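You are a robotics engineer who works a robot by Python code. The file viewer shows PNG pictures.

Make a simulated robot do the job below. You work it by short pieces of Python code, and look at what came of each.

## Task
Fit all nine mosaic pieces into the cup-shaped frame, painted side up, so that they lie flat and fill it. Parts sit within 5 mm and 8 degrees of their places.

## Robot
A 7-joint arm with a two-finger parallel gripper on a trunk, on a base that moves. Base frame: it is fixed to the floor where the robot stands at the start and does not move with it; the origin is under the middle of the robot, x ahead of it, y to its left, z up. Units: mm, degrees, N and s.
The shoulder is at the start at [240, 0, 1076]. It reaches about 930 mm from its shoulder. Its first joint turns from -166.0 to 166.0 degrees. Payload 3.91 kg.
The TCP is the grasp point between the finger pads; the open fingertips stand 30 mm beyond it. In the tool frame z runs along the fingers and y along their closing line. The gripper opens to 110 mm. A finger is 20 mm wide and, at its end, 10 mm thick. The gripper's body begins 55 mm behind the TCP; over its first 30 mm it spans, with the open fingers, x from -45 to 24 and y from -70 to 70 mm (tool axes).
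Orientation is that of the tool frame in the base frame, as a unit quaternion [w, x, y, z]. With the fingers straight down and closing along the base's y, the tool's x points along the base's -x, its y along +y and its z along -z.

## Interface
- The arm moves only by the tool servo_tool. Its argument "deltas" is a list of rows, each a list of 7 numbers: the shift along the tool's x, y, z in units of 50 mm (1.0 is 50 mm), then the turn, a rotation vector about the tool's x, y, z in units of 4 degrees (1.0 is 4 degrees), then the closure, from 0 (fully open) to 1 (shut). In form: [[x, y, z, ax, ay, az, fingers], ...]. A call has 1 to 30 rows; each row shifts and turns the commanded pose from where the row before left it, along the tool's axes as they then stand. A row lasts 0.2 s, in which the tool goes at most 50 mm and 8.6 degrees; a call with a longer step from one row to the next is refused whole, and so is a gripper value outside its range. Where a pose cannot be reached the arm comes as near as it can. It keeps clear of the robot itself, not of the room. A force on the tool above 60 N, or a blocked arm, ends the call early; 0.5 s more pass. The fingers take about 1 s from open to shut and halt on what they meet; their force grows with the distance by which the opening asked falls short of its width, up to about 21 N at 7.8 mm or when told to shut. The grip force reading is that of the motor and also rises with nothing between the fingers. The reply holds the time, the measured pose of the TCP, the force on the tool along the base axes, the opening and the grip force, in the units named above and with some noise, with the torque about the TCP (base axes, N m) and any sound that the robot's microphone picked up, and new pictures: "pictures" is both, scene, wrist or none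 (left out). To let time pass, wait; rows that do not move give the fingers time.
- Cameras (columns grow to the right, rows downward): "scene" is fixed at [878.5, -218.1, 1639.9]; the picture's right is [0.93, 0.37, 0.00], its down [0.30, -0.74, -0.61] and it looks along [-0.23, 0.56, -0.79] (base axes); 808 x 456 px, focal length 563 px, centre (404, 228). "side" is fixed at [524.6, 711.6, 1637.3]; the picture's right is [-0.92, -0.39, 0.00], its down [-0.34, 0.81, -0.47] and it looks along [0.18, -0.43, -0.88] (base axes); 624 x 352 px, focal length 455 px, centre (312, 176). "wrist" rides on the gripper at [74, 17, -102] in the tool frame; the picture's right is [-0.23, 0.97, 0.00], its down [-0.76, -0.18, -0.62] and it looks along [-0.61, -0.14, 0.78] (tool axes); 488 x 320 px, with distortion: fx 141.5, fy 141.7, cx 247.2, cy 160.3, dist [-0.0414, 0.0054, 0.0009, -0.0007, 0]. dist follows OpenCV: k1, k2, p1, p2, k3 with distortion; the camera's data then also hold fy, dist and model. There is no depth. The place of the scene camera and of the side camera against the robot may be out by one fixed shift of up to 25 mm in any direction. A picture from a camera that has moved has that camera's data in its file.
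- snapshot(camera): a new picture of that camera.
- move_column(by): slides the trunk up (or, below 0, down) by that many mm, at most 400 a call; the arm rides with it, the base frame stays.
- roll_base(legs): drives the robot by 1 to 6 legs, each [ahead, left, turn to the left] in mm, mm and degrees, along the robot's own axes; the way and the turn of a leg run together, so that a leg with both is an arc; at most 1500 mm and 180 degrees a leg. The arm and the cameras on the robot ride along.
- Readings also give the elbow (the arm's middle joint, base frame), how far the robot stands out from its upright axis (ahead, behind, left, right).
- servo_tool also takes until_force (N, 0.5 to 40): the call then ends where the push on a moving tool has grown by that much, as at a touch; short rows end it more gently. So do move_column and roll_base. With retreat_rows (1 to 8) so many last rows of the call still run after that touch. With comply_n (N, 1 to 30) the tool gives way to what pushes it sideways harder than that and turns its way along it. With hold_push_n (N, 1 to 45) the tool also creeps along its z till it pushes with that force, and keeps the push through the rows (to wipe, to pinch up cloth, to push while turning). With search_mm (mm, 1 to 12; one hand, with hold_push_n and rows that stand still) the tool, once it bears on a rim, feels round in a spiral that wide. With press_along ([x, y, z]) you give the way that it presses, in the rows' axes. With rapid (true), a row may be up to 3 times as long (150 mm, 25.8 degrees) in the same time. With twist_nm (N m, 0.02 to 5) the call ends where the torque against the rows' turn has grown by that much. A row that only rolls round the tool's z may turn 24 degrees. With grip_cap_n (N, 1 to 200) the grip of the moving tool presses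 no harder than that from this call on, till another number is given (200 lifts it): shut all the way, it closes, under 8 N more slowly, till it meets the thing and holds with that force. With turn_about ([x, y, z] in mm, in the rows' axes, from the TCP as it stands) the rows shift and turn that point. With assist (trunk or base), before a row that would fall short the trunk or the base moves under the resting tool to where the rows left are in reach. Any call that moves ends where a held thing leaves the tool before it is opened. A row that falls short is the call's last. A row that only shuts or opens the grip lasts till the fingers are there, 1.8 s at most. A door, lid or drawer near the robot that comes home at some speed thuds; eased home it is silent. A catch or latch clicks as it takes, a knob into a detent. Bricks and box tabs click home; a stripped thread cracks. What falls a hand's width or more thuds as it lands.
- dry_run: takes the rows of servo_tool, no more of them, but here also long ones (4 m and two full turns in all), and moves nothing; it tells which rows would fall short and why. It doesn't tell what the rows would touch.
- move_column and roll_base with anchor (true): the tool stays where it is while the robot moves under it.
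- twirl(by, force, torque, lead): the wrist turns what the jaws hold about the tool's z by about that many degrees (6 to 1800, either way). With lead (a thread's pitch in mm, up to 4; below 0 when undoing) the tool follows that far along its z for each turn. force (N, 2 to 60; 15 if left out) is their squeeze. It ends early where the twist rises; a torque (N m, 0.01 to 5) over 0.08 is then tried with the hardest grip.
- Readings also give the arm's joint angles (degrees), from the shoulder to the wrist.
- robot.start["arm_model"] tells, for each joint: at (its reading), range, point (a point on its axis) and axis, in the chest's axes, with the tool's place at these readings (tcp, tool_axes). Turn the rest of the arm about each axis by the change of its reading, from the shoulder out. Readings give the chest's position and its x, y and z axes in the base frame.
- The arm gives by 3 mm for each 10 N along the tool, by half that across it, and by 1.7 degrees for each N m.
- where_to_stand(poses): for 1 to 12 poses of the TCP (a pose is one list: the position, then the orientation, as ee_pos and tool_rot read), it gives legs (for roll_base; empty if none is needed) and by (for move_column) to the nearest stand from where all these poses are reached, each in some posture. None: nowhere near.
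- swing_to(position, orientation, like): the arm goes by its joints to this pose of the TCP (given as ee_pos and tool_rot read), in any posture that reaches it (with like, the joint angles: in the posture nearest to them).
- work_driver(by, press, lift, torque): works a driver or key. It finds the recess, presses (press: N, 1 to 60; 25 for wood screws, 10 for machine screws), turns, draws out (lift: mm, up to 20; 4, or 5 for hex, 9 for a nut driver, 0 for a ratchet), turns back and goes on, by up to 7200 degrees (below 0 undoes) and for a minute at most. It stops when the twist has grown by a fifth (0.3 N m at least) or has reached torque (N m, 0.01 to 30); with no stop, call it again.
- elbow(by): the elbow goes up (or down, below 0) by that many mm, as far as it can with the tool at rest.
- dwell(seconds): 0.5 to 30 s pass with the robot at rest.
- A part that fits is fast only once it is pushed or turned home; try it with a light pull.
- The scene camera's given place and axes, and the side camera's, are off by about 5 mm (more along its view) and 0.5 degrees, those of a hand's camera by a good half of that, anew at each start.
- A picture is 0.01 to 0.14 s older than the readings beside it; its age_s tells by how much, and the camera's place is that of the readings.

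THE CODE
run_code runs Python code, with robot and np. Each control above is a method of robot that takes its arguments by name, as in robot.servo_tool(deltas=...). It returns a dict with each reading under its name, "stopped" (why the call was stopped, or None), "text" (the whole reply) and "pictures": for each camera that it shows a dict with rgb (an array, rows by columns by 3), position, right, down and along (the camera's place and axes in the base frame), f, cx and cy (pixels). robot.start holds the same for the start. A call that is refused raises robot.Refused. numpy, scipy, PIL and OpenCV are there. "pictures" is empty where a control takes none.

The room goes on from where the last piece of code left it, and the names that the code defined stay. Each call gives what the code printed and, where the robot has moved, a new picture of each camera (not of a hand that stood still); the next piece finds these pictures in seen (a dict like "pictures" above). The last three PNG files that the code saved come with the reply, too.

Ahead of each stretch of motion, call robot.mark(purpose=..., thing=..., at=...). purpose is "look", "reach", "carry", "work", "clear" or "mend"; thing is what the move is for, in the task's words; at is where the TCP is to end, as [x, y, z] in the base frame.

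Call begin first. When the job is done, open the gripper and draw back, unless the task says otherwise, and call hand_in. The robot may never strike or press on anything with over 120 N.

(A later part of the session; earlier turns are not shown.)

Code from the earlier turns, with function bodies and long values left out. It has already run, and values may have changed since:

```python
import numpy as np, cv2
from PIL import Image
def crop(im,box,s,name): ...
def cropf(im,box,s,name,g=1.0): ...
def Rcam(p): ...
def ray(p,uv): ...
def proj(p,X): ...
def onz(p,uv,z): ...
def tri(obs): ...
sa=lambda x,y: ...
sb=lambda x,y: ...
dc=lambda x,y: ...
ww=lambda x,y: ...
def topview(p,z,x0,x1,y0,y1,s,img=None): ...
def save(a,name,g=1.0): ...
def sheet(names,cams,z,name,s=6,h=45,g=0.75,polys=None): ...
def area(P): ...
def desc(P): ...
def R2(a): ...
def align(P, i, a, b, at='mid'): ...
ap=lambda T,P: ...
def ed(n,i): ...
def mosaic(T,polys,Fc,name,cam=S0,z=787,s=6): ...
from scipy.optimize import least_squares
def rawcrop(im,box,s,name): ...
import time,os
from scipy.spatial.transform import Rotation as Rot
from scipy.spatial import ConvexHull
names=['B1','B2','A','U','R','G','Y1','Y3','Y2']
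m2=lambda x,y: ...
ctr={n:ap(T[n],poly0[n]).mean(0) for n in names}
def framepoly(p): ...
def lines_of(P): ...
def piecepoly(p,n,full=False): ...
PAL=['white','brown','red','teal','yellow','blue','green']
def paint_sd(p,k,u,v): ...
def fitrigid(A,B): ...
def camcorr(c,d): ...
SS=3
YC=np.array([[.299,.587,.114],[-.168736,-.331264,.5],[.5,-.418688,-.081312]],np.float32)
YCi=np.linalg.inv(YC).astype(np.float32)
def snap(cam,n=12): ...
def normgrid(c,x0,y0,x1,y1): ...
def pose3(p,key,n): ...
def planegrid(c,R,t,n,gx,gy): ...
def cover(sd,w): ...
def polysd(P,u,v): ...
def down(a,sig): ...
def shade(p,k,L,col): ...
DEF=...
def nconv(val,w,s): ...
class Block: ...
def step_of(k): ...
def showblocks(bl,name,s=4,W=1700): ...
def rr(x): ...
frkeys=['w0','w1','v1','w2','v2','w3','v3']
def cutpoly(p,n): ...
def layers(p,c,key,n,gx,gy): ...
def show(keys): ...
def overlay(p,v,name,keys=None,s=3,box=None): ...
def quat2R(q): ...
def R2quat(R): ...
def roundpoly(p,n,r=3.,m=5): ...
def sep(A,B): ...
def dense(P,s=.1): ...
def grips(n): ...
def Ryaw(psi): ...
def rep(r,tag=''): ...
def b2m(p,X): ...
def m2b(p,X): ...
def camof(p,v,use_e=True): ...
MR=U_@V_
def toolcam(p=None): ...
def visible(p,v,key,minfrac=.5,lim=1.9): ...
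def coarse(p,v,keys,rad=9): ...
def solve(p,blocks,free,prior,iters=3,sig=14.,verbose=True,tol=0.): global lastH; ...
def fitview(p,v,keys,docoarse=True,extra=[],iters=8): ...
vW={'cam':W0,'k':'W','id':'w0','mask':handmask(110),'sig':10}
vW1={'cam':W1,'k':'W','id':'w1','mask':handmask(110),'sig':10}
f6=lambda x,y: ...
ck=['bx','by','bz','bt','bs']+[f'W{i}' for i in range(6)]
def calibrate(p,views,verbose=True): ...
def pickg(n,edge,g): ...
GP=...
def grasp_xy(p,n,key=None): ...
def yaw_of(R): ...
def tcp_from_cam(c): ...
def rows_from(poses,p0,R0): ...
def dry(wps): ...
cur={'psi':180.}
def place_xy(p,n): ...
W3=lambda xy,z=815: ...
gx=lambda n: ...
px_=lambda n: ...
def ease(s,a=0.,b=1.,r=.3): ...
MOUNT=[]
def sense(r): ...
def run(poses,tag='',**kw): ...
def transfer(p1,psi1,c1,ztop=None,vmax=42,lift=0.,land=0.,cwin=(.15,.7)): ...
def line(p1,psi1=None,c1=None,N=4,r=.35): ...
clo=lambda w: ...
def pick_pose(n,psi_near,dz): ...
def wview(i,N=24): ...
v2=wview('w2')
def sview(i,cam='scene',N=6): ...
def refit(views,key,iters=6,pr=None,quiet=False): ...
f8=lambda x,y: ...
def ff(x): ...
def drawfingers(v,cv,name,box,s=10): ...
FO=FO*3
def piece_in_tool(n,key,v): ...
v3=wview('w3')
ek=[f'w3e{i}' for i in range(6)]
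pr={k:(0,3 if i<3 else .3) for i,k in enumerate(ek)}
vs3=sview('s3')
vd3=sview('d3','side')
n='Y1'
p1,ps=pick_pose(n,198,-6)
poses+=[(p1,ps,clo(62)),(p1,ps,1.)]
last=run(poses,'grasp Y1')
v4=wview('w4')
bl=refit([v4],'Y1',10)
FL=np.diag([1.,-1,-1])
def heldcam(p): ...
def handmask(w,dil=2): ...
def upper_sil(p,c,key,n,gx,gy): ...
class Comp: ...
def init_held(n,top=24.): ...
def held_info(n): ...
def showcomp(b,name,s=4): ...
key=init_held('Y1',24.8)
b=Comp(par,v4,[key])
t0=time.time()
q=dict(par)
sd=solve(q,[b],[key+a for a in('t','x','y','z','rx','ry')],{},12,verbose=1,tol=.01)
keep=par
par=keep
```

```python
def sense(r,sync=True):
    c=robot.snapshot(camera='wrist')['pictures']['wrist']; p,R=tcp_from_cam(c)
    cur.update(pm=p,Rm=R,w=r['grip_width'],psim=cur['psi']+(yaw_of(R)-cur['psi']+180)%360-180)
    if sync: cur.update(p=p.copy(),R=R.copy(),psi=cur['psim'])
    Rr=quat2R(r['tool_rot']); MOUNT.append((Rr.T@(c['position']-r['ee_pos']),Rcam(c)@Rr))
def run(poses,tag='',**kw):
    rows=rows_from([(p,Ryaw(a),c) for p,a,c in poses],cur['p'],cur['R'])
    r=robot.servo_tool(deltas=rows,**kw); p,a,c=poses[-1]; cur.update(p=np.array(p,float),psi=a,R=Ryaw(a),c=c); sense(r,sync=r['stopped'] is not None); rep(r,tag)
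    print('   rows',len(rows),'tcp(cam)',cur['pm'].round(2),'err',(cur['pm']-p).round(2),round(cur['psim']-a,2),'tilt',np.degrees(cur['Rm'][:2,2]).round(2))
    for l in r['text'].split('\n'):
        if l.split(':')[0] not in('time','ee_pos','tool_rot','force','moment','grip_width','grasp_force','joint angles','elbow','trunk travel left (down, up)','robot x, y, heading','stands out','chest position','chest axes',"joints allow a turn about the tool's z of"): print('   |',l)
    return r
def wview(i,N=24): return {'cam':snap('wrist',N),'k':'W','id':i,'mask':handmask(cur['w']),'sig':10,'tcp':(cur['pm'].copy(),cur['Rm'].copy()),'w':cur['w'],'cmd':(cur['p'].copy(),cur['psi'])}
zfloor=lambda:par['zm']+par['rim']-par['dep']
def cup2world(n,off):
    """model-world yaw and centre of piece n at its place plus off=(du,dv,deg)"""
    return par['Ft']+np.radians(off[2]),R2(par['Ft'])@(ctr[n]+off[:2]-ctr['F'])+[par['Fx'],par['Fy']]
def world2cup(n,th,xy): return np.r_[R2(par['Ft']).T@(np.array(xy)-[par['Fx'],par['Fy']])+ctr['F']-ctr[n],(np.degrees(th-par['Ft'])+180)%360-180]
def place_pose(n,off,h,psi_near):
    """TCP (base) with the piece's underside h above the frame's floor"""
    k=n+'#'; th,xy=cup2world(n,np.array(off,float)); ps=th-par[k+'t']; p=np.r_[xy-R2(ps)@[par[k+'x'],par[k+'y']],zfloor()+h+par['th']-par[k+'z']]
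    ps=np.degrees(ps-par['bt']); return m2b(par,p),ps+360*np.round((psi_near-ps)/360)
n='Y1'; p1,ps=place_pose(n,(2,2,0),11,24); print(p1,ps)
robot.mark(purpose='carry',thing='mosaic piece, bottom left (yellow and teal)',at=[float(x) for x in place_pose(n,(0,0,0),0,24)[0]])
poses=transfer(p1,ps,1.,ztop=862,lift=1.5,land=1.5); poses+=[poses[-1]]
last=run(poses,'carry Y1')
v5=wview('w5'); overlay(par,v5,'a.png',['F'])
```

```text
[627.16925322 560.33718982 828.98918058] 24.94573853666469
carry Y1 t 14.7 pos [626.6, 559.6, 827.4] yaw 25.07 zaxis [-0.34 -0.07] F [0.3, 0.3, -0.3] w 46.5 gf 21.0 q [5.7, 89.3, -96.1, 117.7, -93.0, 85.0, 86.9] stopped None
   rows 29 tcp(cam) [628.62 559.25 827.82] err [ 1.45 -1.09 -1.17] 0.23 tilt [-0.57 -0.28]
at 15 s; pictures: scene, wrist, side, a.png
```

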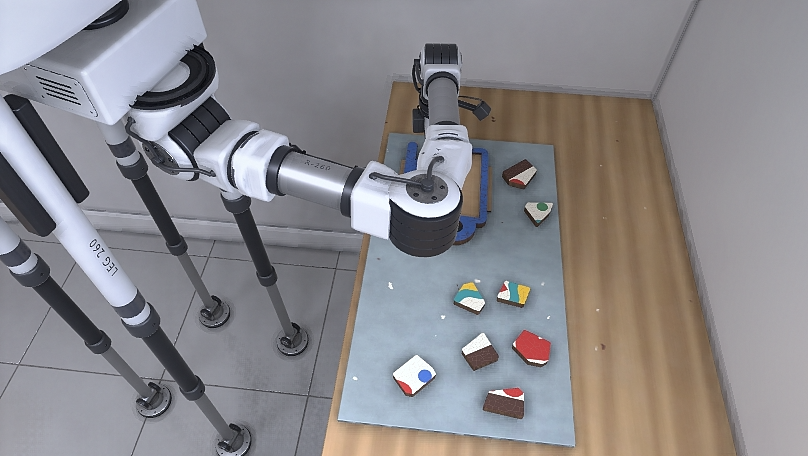

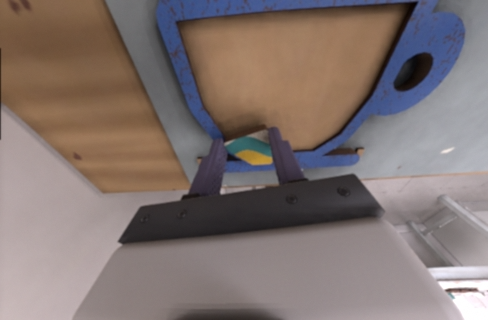

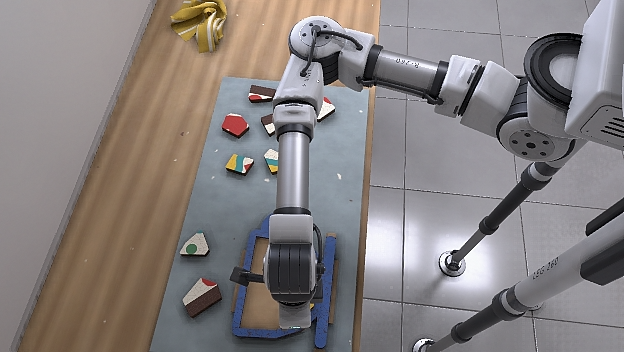

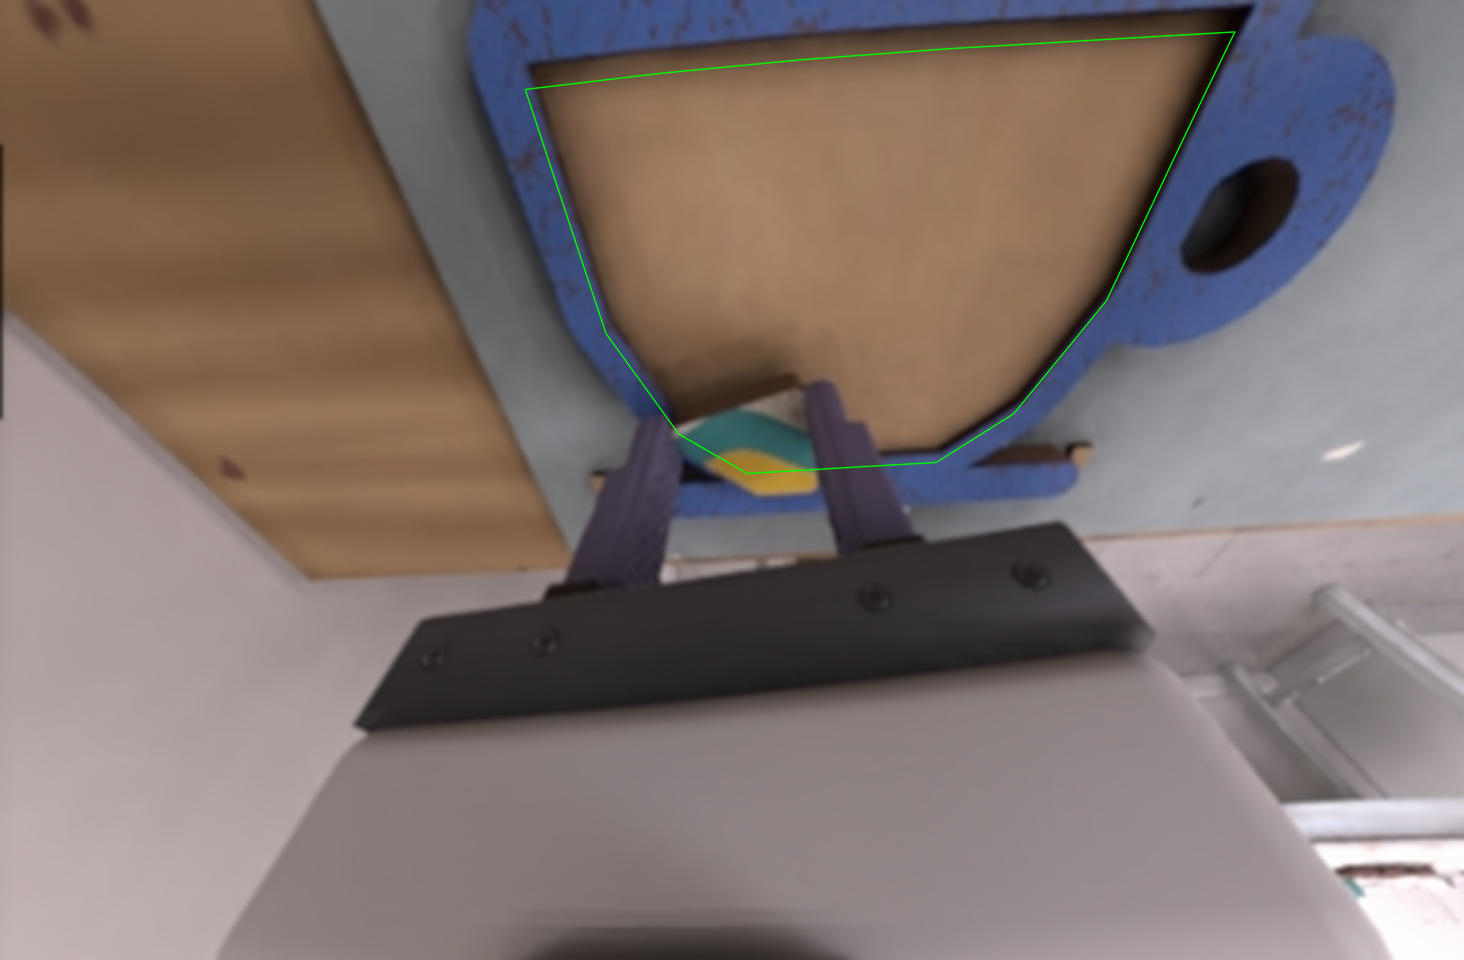

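```python
c=robot.snapshot(camera='wrist')['pictures']['wrist']; print(c['position'],v5['cam']['position'])
r=robot.dwell(seconds=0.5); rep(r,'dwell'); sense(r,False); print(cur['pm'],cur['psim'],np.degrees(cur['Rm'][:2,2]))
v5b=wview('w5'); print(v5b['cam']['position'],np.abs(cv2.GaussianBlur(v5b['cam']['img']-v5['cam']['img'],(0,0),1)).max())
fl=cv2.phaseCorrelate(v5['cam']['img'][0:120,150:460,0].astype(np.float64),v5b['cam']['img'][0:120,150:460,0].astype(np.float64)); print(fl)
v5=v5b
def pnp(v,obs):
    ek=[f"{v['id']}e{i}" for i in range(6)]
    def f(x):
        q=dict(par); q.update(zip(ek,x)); c=camof(q,v); return np.concatenate([x[:3]/6,x[3:]/.5]+[(proj(c,t)-uv) for t,uv in obs])
    o=least_squares(f,np.zeros(6)); par.update(zip(ek,o.x)); print(o.x.round(2))
Rf,tf=pose3(par,'F','F'); FW=np.c_[framepoly(par)-ctr['F'],np.zeros(8)]@Rf.T+tf
pnp(v5,[(FW[7],ww(529,65)),(FW[6],ww(1253,6)),(FW[3],ww(945,452)),(FW[0],ww(610,322))])
def fitcomp(v,keys,free=[],pr={},iters=10,se=(3,.3),name='a.png',cal=True):
    ek=[f"{v['id']}e{i}" for i in range(6)]
    for k in ek: par.setdefault(k,0.)
    P={k:(0,se[0] if i<3 else se[1]) for i,k in enumerate(ek)}; P.update(pr)
    b=Comp(par,v,keys); sd=solve(par,[b],ek+free,P,iters,verbose=1,tol=.025)
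    c=camof(par,v); H=lastH+np.diag([0]*6+[1/P[k][1]**2 if k in P else 1e-6 for k in free]); v['meas']=(c['position'].copy(),c['R'].copy(),H[:6,:6]-H[:6,6:]@np.linalg.solve(H[6:,6:],H[6:,:6])+1e-4*np.eye(6) if free else H+1e-4*np.eye(6))
    print(' ',v['id'],b.keys,'e',np.round([par[k] for k in ek],2),'sd',np.round([sd[k] for k in ek],2))
    if name: showcomp(b,name)
    return b
t0=time.time(); b=fitcomp(v5,['F','Y1#','G','A'],['Y1#t','Y1#x','Y1#y'],se=(8,1)); held_info('Y1'); print(time.time()-t0)
```

```text
[702.7 575.6 929.5] [702.7 575.6 929.5]
dwell t 15.2 pos [626.6, 559.4, 827.6] yaw 25.07 zaxis [-0.34 -0.07] F [1.0, -0.2, 0.1] w 46.5 gf 21.4 q [5.7, 89.3, -96.0, 117.8, -93.0, 85.0, 86.9] stopped None
[628.53154223 559.01798565 827.91150326] 25.21613524475066 [-0.57223824 -0.27270757]
[702.6 575.4 929.6] 18.994995
((-0.12955611903493036, 0.17403226202046795), 0.9966462928746137)
[-4.78  1.88  0.29 -0.16 -0.05 -0.07]
  it 9 rms 3.07 max step 0.34
  w5 ['F', 'Y1#'] e [-4.84  2.38 -0.8  -0.52  0.02 -0.02] sd [0.06 0.25 0.1  0.08 0.02 0.01]
  held Y1 grip point [-0.63 -0.06 24.8 ] skew -0.69 tilt [0. 0.]
15.977612495422363
at 15 s; pictures: scene, wrist, side, a.png
```

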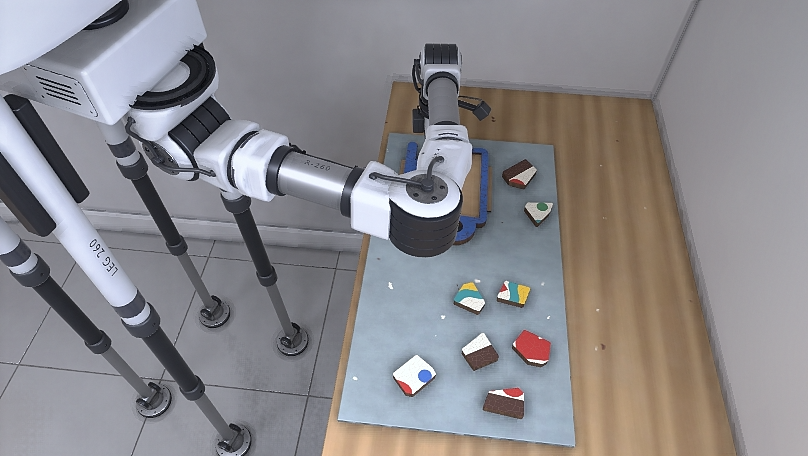

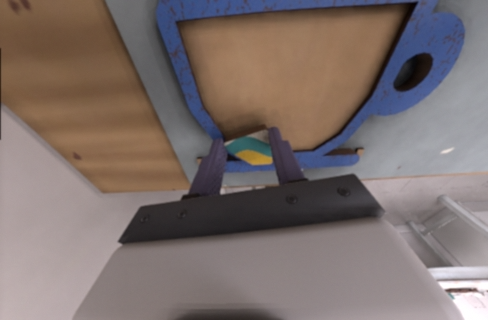

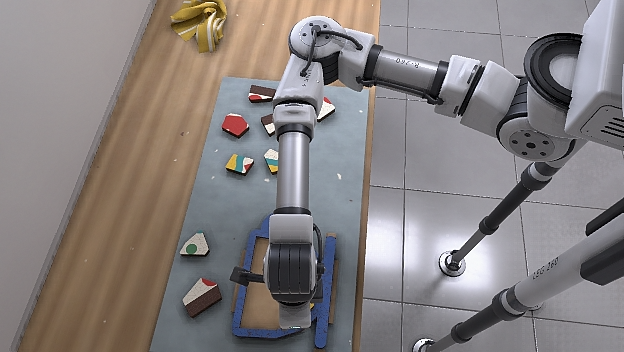

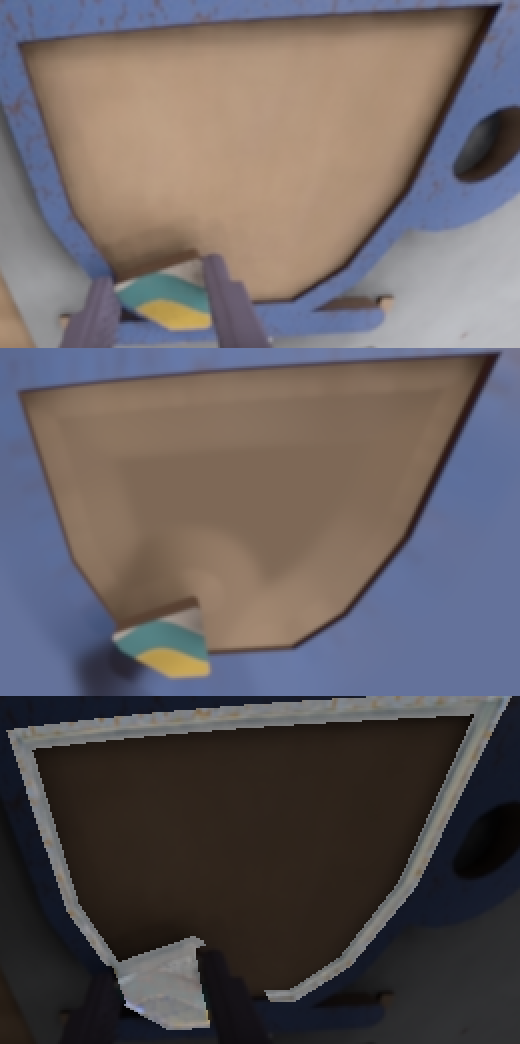

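```python
print(np.array([m[0] for m in MOUNT]).round(2))
old=heldcam(par)
def rebase_held(oldc,keys):
    new=heldcam(par)
    for key in keys:
        n=key.rstrip('#'); R,t=pose3(par,key,n); M=new['R'].T@oldc['R']; t2=new['position']+M@(t-oldc['position']); R2_=M@R
        th=np.arctan2(R2_[1,0],R2_[0,0]); par.update({key+'t':th,key+'x':t2[0],key+'y':t2[1],key+'z':t2[2]})
def calibrate(p,views,verbose=True,sp=.5,sr=.08):
    def f(x):
        q=dict(p); q.update(zip(ck,x)); r=[x[:3]/15,[x[3]/.01,(x[4]-1)/.005],x[5:8]/3,x[8:11]/.3]
        for v in views:
            c=camof(q,v,False); pos,R,H=v['meas']; e=np.r_[pos-c['position'],np.degrees(Rot.from_matrix(R.T@c['R']).as_rotvec())]
            C=25*np.linalg.inv(H)+np.diag([sp**2]*3+[sr**2]*3)*v.get('loose',1)**2; r.append(np.linalg.solve(np.linalg.cholesky(C),e)); v['err']=e
        tc=toolcam(q)
        for X,uv in FO[:7]: r.append((proj(tc,np.array(X,float))-uv)/1.0)
        return np.concatenate(r)
    o=least_squares(f,[p[k] for k in ck],x_scale=[1,1,1,.003,.003,1,1,1,.1,.1,.1]); f(o.x); p.update(zip(ck,o.x))
    for v in views: p.update({f"{v['id']}e{i}":v['err'][i] for i in range(6)})
    if verbose:
        print('cal',o.x.round(3),'cam in tool',toolcam(p)['position'].round(2))
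        for v in views[-verbose if verbose is not True else 0:]: print('  ',v['id'],v['err'].round(2))
vW['loose']=3; vW1['loose']=2; CAL=[vW,vW1,v2,v5]
q=dict(par); calibrate(q,CAL); print([(proj(toolcam(q),np.array(X,float))-uv).round(1) for X,uv in FO[:7]])
def held_world(n,v):
    c=camof(par,v); h=heldcam(par); R,t=pose3(par,n+'#',n); M=c['R'].T@h['R']; tw=c['position']+M@(t-h['position']); Rw=M@R
    th=np.arctan2(Rw[1,0],Rw[0,0]); tb=tw-Rw[:,2]*par['th']*.75; o=world2cup(n,th,tb[:2]); hgt=tw[2]-par['th']-zfloor()
    print('  piece',n,'off (du,dv,deg)',o.round(2),'height %.2f'%hgt,'tilt',np.degrees(Rw[:2,2]).round(2)); return o,hgt,th,np.r_[tb[:2],tw[2]]
held_world('Y1',v5)
for se in[(8,.1),(8,.02)]:
    keep=dict(par); par.update(w5e3=-.05,w5e4=0,w5e5=0,w5e1=1.2); m=v5['meas']
    b=fitcomp(v5,['F','Y1#'],[],se=se,iters=6,name=None); held_world('Y1',v5); par.update(keep); v5['meas']=m
```

```text
[[  72.83   16.65 -102.35]
 [  73.05   16.66 -102.31]
 [  73.05   16.66 -102.31]
 [  74.31   17.08 -103.04]
 [  74.31   17.08 -103.04]
 [  73.05   16.54 -102.74]
 [  75.11   17.62 -102.56]
 [  75.02   17.58 -102.46]]
cal [-4.688 -1.945  4.977  0.001  1.004  1.516 -2.775  0.167  0.136  0.024 -0.163] cam in tool [  74.53   18.69 -100.65]
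   w0 [-1.93  1.64  2.05 -0.1  -0.1  -0.09]
   w1 [ 0.43  0.48  0.77 -0.15 -0.06 -0.08]
   w2 [ 0.42 -0.48 -0.3  -0.    0.07 -0.01]
   w5 [-0.27  1.94 -0.58 -0.53  0.06 -0.06]
[array([1., 0.]), array([0.5, 0.3]), array([ 0.9, -0.6]), array([ 0.5, -0.1]), array([ 0.5, -0.3]), array([-1. , -1.1]), array([ 0.1, -0. ])]
  piece Y1 off (du,dv,deg) [ 1.39 -1.59  0.42] height 9.80 tilt [0.59 0.79]
  it 5 rms 3.09 max step 0.46
  w5 ['F', 'Y1#'] e [-4.78  0.82 -0.2  -0.05  0.04  0.05] sd [0.06 0.21 0.08 0.06 0.02 0.01]
  piece Y1 off (du,dv,deg) [ 1.91 -1.71  0.48] height 10.29 tilt [0.61 0.32]
  it 5 rms 3.1 max step 0.12
  w5 ['F', 'Y1#'] e [-4.81  0.67 -0.13 -0.    0.02  0.04] sd [0.04 0.07 0.03 0.02 0.01 0.01]
  piece Y1 off (du,dv,deg) [ 1.94 -1.71  0.48] height 10.32 tilt [0.6  0.27]
at 15 s; pictures: none, as the robot has not moved
```

```python
mi=[i for i in(0,1,5)],[6,7]
MP=np.mean([np.mean([MOUNT[i][0] for i in g],0) for g in mi],0); MRn=np.mean([np.mean([MOUNT[i][1] for i in g],0) for g in mi],0); U_,_,V_=np.linalg.svd(MRn); MRn=U_@V_
print(MP,np.degrees(Rot.from_matrix(MRn@MR.T).as_rotvec())); MR=MRn
par.update(w5e3=-.05,w5e4=0,w5e5=0,w5e1=.8,w5e2=-.2)
b=fitcomp(v5,['F','Y1#'],[],se=(8,.05),iters=4,name=None)
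calibrate(par,CAL); rebase_held(old,['Y1#']); held_info('Y1'); sense(r,False)
print([(proj(toolcam(par),np.array(X,float))-uv).round(1) for X,uv in FO[:7]])
held_world('Y1',v5)
def target(n,v,off,h):
    """commanded TCP pose that takes the held piece from where view v shows it to place+off, underside at h"""
    o,h0,th0,t0=held_world(n,v); th,xy=cup2world(n,np.array(off,float)); pc,psc=v['cmd']
    c=camof(par,v); hc=heldcam(par); tcp=c['position']-c['R'].T@hc['R']@hc['position']
    d=(th-th0+np.pi)%(2*np.pi)-np.pi; new=xy+R2(d)@(tcp[:2]-t0[:2])
    dv=np.r_[R2(-par['bt'])@(new-tcp[:2]),h-h0]/par['bs']
    return pc+dv,psc+np.degrees(d)
def seg(p0,a0,p1,a1,N,c,r=.35): return [(p0+u*(p1-p0),a0+u*(a1-a0),c) for u in(ease(np.arange(1,N+1)/N,r=r) if r else np.arange(1,N+1)/N)]
pa,aa=target('Y1',v5,(2,2,0),8.5); pb=pa-[0,0,6.5]; pc=pa-[0,0,11]
robot.mark(purpose='carry',thing='mosaic piece, bottom left (yellow and teal)',at=[float(x) for x in pa-[0,0,8.5]])
poses=seg(cur['p'],cur['psi'],pa,aa,2,1.,0)+seg(pa,aa,pb,aa,3,1.,0)+seg(pb,aa,pc,aa,6,1.,0)
print(cur['p'],pa,aa,cur['pm'])
last=run(poses,'lower Y1',until_force=2.5)
v6=wview('w6'); par.update({f'w6e{i}':par[f'w5e{i}'] for i in range(6)})
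b=fitcomp(v6,['F','Y1#'],['Y1#t','Y1#x','Y1#y'],se=(3,.05),iters=5); held_info('Y1'); held_world('Y1',v6)
```

```text
[  74.0213636    17.10910516 -102.49021995] [ 0.20470814 -0.12961097  0.0056801 ]
  it 3 rms 3.55 max step 0.34
  w5 ['F', 'Y1#'] e [-4.79  0.64 -0.14  0.    0.03  0.05] sd [0.05 0.14 0.06 0.04 0.02 0.01]
cal [-4.838 -2.049  4.818 -0.     1.003  1.227 -2.373  0.068  0.136  0.007 -0.114] cam in tool [  75.51   18.72 -100.96]
   w0 [-1.68  1.43  2.17 -0.09 -0.11 -0.08]
   w1 [ 0.57  0.58  0.9  -0.14 -0.06 -0.07]
   w2 [ 0.21 -0.37 -0.34  0.01  0.07 -0.  ]
   w5 [-0.06  0.18  0.04 -0.02  0.08  0.02]
  held Y1 grip point [-1.32 -0.5  25.66] skew -0.74 tilt [0. 0.]
[array([0.5, 0.2]), array([0.5, 0.3]), array([ 0.5, -0.3]), array([ 0.5, -0.1]), array([ 0.2, -0. ]), array([-1., -1.]), array([ 0. , -0.1])]
  piece Y1 off (du,dv,deg) [ 1.96 -1.69  0.49] height 10.33 tilt [0.47 0.15]
  piece Y1 off (du,dv,deg) [ 1.96 -1.69  0.49] height 10.33 tilt [0.47 0.15]
[627.16925322 560.33718982 828.98918058] [630.71964061 561.23211641 827.16247023] 24.45795012850729 [627.61912833 559.21444062 827.6587155 ]
lower Y1 t 17.5 pos [630.2, 561.3, 817.9] yaw 24.60 zaxis [-0.45 -0.1 ] F [-0.4, 0.4, 0.4] w 46.5 gf 21.2 q [5.7, 88.7, -97.1, 117.1, -94.0, 84.3, 86.8] stopped stopped in row 9: the force on the tool changed by as much as was asked; the commanded pose now lies on the row's line, as far along as the tool got
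   rows 11 tcp(cam) [631.27 560.75 818.61] err [ 0.55 -0.48  2.45] 0.32 tilt [-0.36 -0.09]
   | stopped in row 9: the force on the tool changed by as much as was asked; the commanded pose now lies on the row's line, as far along as the tool got
  it 4 rms 3.01 max step 0.28
  w6 ['F', 'Y1#'] e [-0.51 -0.83 -0.28 -0.04  0.03 -0.12] sd [0.05 0.13 0.05 0.04 0.02 0.01]
  held Y1 grip point [-1.21 -0.4  25.66] skew -1.01 tilt [0. 0.]
  piece Y1 off (du,dv,deg) [ 2.16  1.83 -0.28] height 0.86 tilt [0.39 0.13]
at 18 s; pictures: scene, wrist, side, a.png
```

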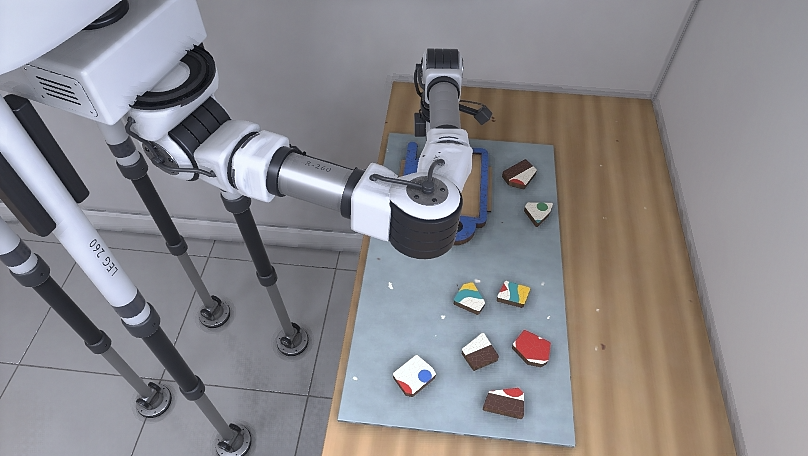

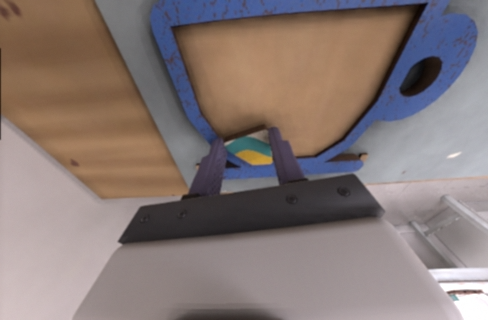

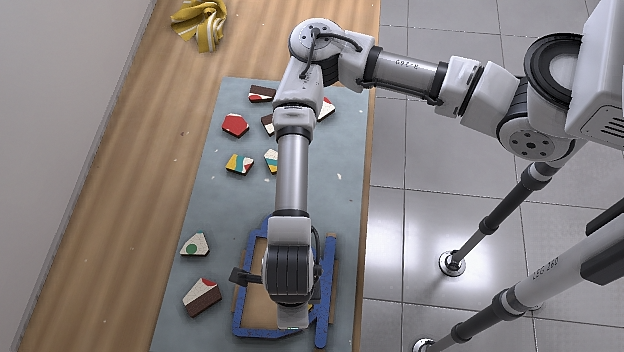

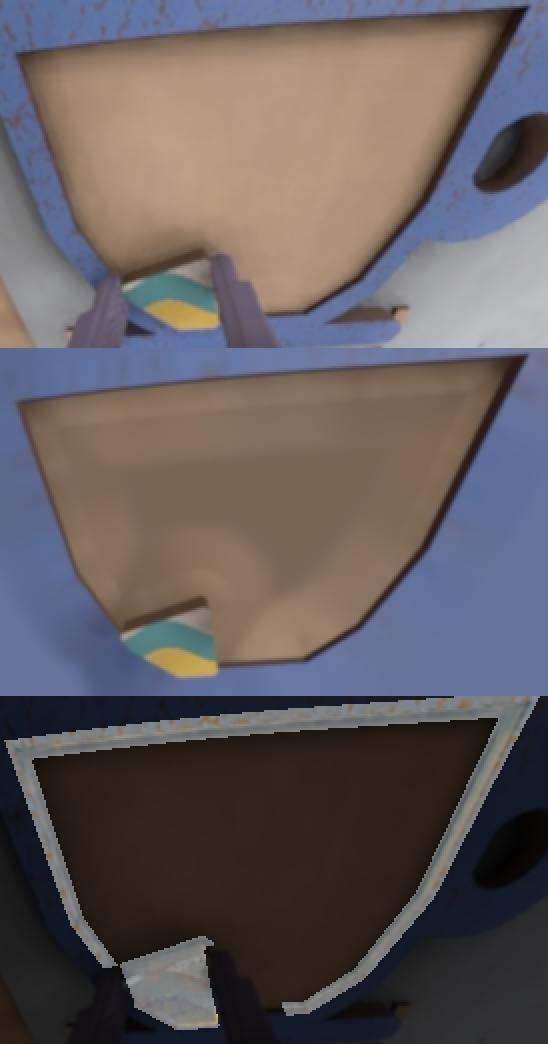

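```python
pa,aa=target('Y1',v6,(-.35,-.4,0),0.9)
robot.mark(purpose='carry',thing='mosaic piece, bottom left (yellow and teal)',at=[float(x) for x in pa])
last=run(seg(cur['p'],cur['psi'],pa,aa,4,1.)+[(pa,aa,1.)]*2,'slide Y1',until_force=4)
v7=wview('w7'); par.update({f'w7e{i}':par[f'w6e{i}'] for i in range(6)})
b=fitcomp(v7,['F','Y1#'],['Y1#t','Y1#x','Y1#y'],se=(3,.05),iters=5); held_info('Y1'); held_world('Y1',v7)
```

```text
piece Y1 off (du,dv,deg) [ 2.16  1.83 -0.28] height 0.86 tilt [0.39 0.13]
slide Y1 t 18.9 pos [627.6, 561.7, 818.8] yaw 24.71 zaxis [0. 0.] F [0.0, 0.3, -0.3] w 46.5 gf 21.1 q [5.3, 88.8, -97.2, 117.5, -94.5, 84.2, 87.6] stopped None
   rows 6 tcp(cam) [628.97 561.58 818.05] err [ 0.53 -1.02 -0.6 ] -0.38 tilt [0.26 0.08]
   | mean force: [-0.11, 0.23, 0.16]
  it 4 rms 3.04 max step 0.33
  w7 ['F', 'Y1#'] e [-0.84  0.26 -0.15 -0.11  0.12 -0.02] sd [0.05 0.13 0.06 0.04 0.02 0.01]
  held Y1 grip point [-1.21 -0.38 25.66] skew -1.06 tilt [0. 0.]
  piece Y1 off (du,dv,deg) [-0.15 -0.05 -0.32] height 0.48 tilt [-0.14  0.03]
at 19 s; pictures: scene, wrist, side, a.png
```

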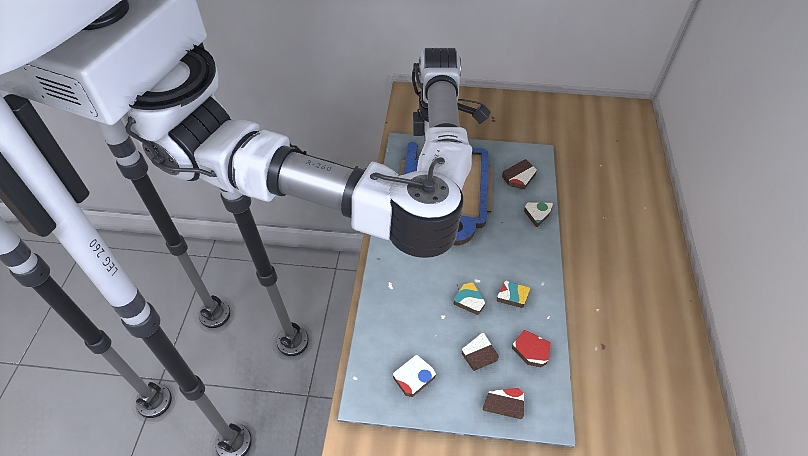

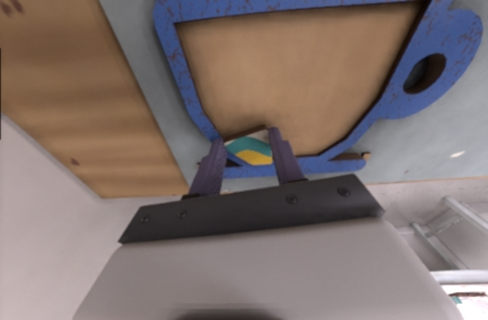

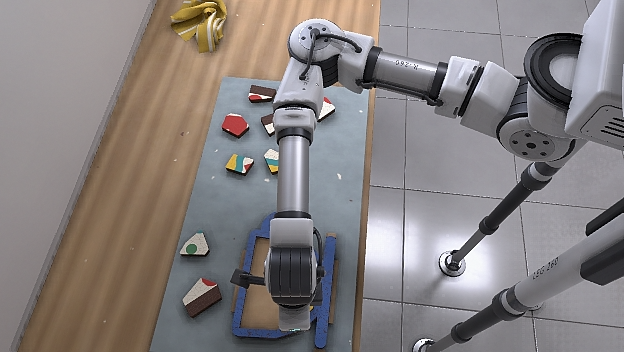

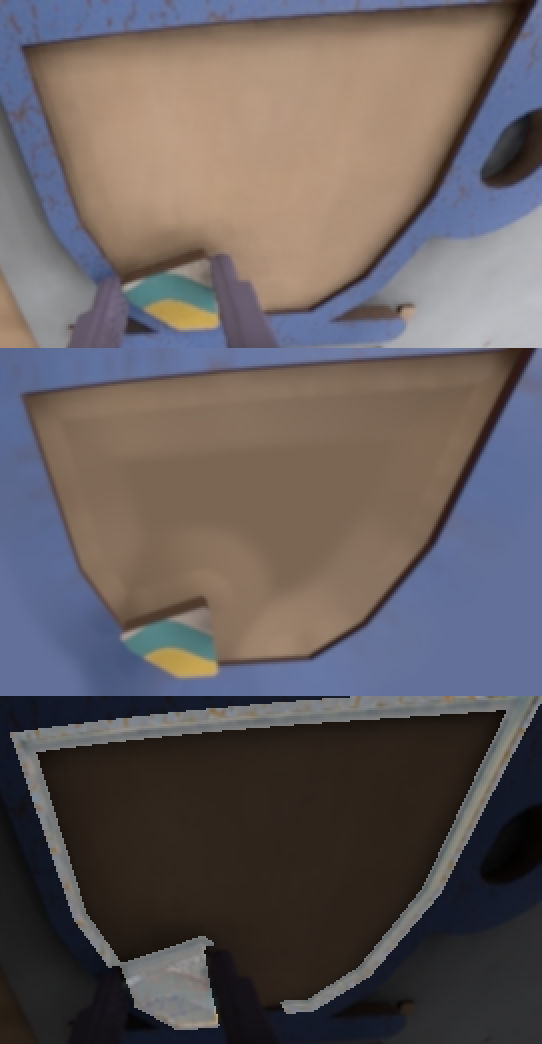

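```python
placed=[]
def release(n,v,extra=8):
    o,h,th,t=held_world(n,v); k=n+'@'; par.update({k+'t':th,k+'x':t[0],k+'y':t[1]}); placed.append(k)
    robot.mark(purpose='clear',thing=THING[n],at=[float(x) for x in cur['p']])
    return run([(cur['p'].copy(),cur['psi'],clo(GP[n]['w']+extra))],'release '+n)
THING={'Y1':'mosaic piece, bottom left (yellow and teal)','Y3':'mosaic piece, bottom middle (tip of the heart)','Y2':'mosaic piece, bottom right (yellow and teal)','G':'mosaic piece, right (green dot)','A':'mosaic piece, top right (brown)','B1':'mosaic piece, top left (brown and white)','B2':'mosaic piece, top middle (brown and red)','U':'mosaic piece, left (blue dot)','R':'mosaic piece, middle (red heart)'}
DEPTH=6.5
def approach(n,psi,op=17):
    p1,ps=pick_pose(n,psi,9); robot.mark(purpose='reach',thing=THING[n],at=[float(x) for x in pick_pose(n,psi,-DEPTH)[0]])
    poses=transfer(p1,ps,clo(GP[n]['w']+op),ztop=865,lift=2,land=1); poses+=[poses[-1]]*(1 if len(poses)<30 else 0)
    return run(poses,'approach '+n)
last=release('Y1',v7); print(cur['w'])
assert cur['w']>52
last=approach('Y3',-95)
loose=lambda:[n for n in names if n+'@' not in placed]
def look_pick(n,i):
    v=wview(i); bl=fitview(par,v,[k for k in loose()],docoarse=True,iters=6); print('  in tool',piece_in_tool(n,n,v)); overlay(par,v,'a.png',loose()+placed+['F']); return v
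v8=look_pick('Y3','w8')
```

```text
piece Y1 off (du,dv,deg) [-0.15 -0.05 -0.32] height 0.48 tilt [-0.14  0.03]
release Y1 t 19.7 pos [627.6, 561.7, 818.8] yaw 24.71 zaxis [0. 0.] F [-0.6, -1.0, 0.7] w 55.5 gf 0.0 q [5.3, 88.8, -97.2, 117.5, -94.5, 84.2, 87.6] stopped None
   rows 1 tcp(cam) [628.95 561.57 818.06] err [ 0.51 -1.02 -0.59] -0.37 tilt [0.25 0.08]
   | mean force: [0.24, -0.04, 0.07]
55.5
approach Y3 t 24.2 pos [863.8, 317.8, 822.6] yaw -95.59 zaxis [ 0.16 -0.01] F [0.2, 0.3, -0.5] w 63.4 gf 0.0 q [39.4, 88.7, -96.5, 102.4, -92.8, 83.9, 158.8] stopped None
   rows 22 tcp(cam) [864.65 318.85 824.18] err [-0.77 -1.13  1.35] -0.25 tilt [ 0.08 -0.05]
  it 5 rms 3.71 max step 0.13
w8 ['R', 'Y3', 'Y2'] e [-1.59 -1.26 -0.33 -0.16 -0.21 -0.22] sd [0.05 0.1  0.03 0.04 0.02 0.01]
  in tool (array([-3.06, -1.19, 39.92]), np.float64(-0.47))
at 24 s; pictures: scene, wrist, side, a.png
```

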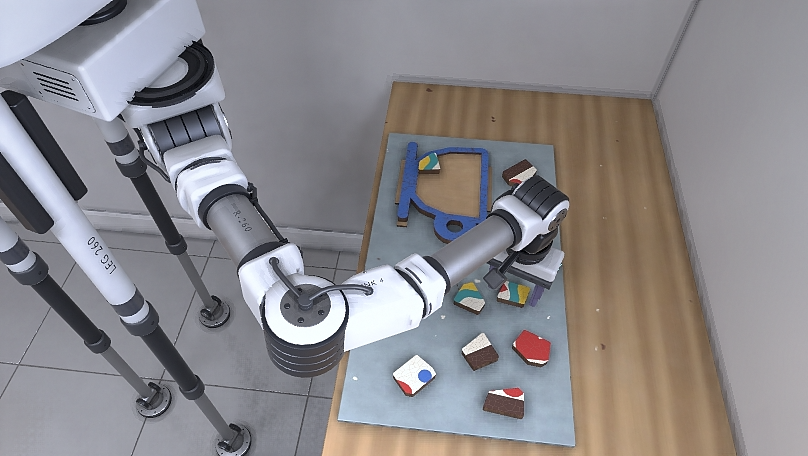

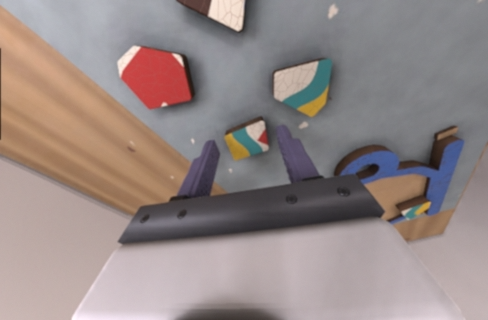

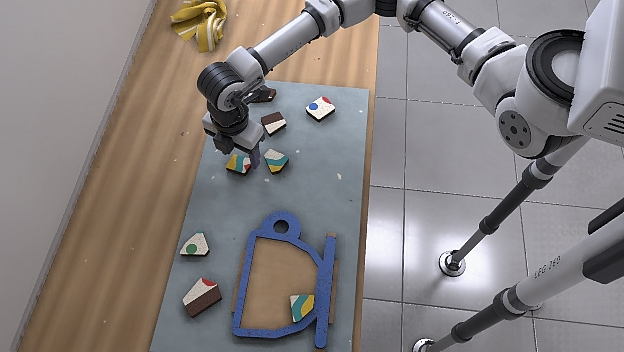

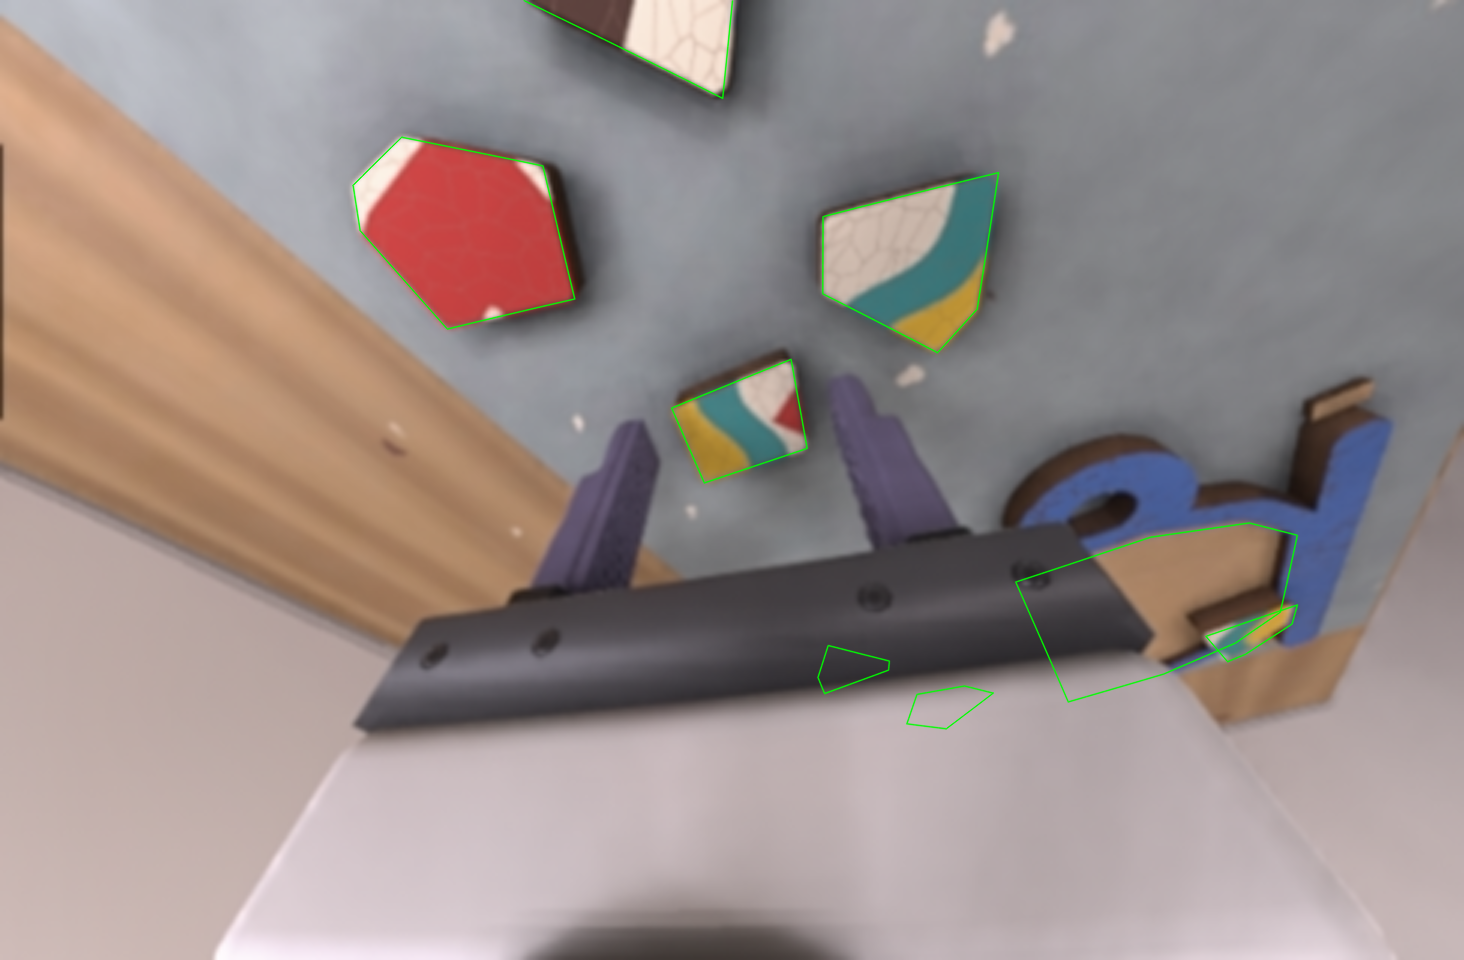

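```python
def offs(keys=None):
    for k in keys or placed: print('   ',k,world2cup(k[:-1],par[k+'t'],[par[k+'x'],par[k+'y']]).round(2))
def check_fixed(i,cams=('scene','side'),freeF=True,iters=5,masks={},extra=[]):
    vs=[sview(f'{c[1]}{i}',c) for c in cams]
    for v,c in zip(vs,cams):
        if c in masks: v['mask']=masks[c]
    bl=[Comp(par,v,['F']+placed) for v in vs]; f0=np.array([par['F'+a] for a in 'txy'])
    solve(par,bl,[k+a for k in placed+(['F'] if freeF else []) for a in 'txy']+extra,{},iters,verbose=1,tol=.03)
    d=np.array([par['F'+a] for a in 'txy'])-f0; print('   frame moved',np.r_[np.degrees(d[0]),d[1:]].round(2)); offs()
    for b,nm in zip(bl,('b.png','c.png')): showcomp(b,nm,5)
    return bl
check_fixed(8)
CAL+=[v6,v7,v8]; calibrate(par,CAL)
def grasp(n,v,depth=DEPTH):
    g,sk=piece_in_tool(n,n,v); c=camof(par,v); Rt=c['R'].T@Rcam(toolcam(par)); pc,psc=v['cmd']
    gw=Rt@g; d=np.r_[R2(-par['bt'])@gw[:2],gw[2]+30-depth]; p1=pc+d; a1=psc-sk
    robot.mark(purpose='reach',thing=THING[n],at=[float(x) for x in p1])
    cw=clo(GP[n]['w']+12); poses=seg(cur['p'],cur['psi'],p1,a1,4,cw)
    for i,(p,a,c_) in enumerate(poses[:3]): p[:2]=cur['p'][:2]+(p1-cur['p'])[:2]*[.5,.9,1][i]
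    r=run(poses+[(p1,a1,cw),(p1,a1,1.)],'grasp '+n)
    w=wview(v['id']+'g'); key=init_held(n,30-depth); b=Comp(par,w,[key]); solve(par,[b],[key+a for a in 'txy'],{},10,verbose=1,tol=.01); held_info(n); showcomp(b,'a.png',8)
    print('  width',cur['w'],'expected',round(GP[n]['w']-.9,1)); return r,w
last,v8g=grasp('Y3',v8)
```

```text
it 3 rms 6.6 max step 0.02
   frame moved [ 0.02  0.02 -0.02]
    Y1@ [-0.03  0.15 -0.14]
cal [-5.409 -2.658  4.82  -0.001  1.003  1.443 -2.399  0.118  0.147  0.069 -0.075] cam in tool [  75.45   18.92 -100.9 ]
   w0 [-0.75  1.64  2.22 -0.01 -0.11 -0.02]
   w1 [ 1.31  0.9   0.94 -0.06 -0.07 -0.02]
   w2 [ 0.86 -0.14 -0.29  0.08  0.08  0.05]
   w5 [ 0.29  0.92  0.09 -0.09  0.05  0.07]
   w6 [-0.16 -0.09 -0.23 -0.11  0.   -0.07]
   w7 [-0.49  1.01 -0.1  -0.18  0.1   0.03]
   w8 [-0.73 -0.68 -0.28 -0.14 -0.14 -0.16]
grasp Y3 t 26.6 pos [865.4, 322.0, 806.7] yaw -95.27 zaxis [0.08 0.08] F [0.6, -0.5, 0.4] w 45.6 gf 20.8 q [38.6, 87.5, -97.9, 101.4, -94.1, 82.7, 158.4] stopped None
   rows 6 tcp(cam) [865.37 321.08 806.41] err [-1.68 -1.74  0.03] -0.37 tilt [ 0.12 -0.12]
   | mean force: [0.15, -0.17, -0.07]
  it 3 rms 2.59 max step 0.01
  held Y3 grip point [-0.18 -0.27 23.5 ] skew -0.09 tilt [0. 0.]
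  width 45.6 expected 45.7
at 27 s; pictures: scene, wrist, side, b.png, c.png, a.png
```

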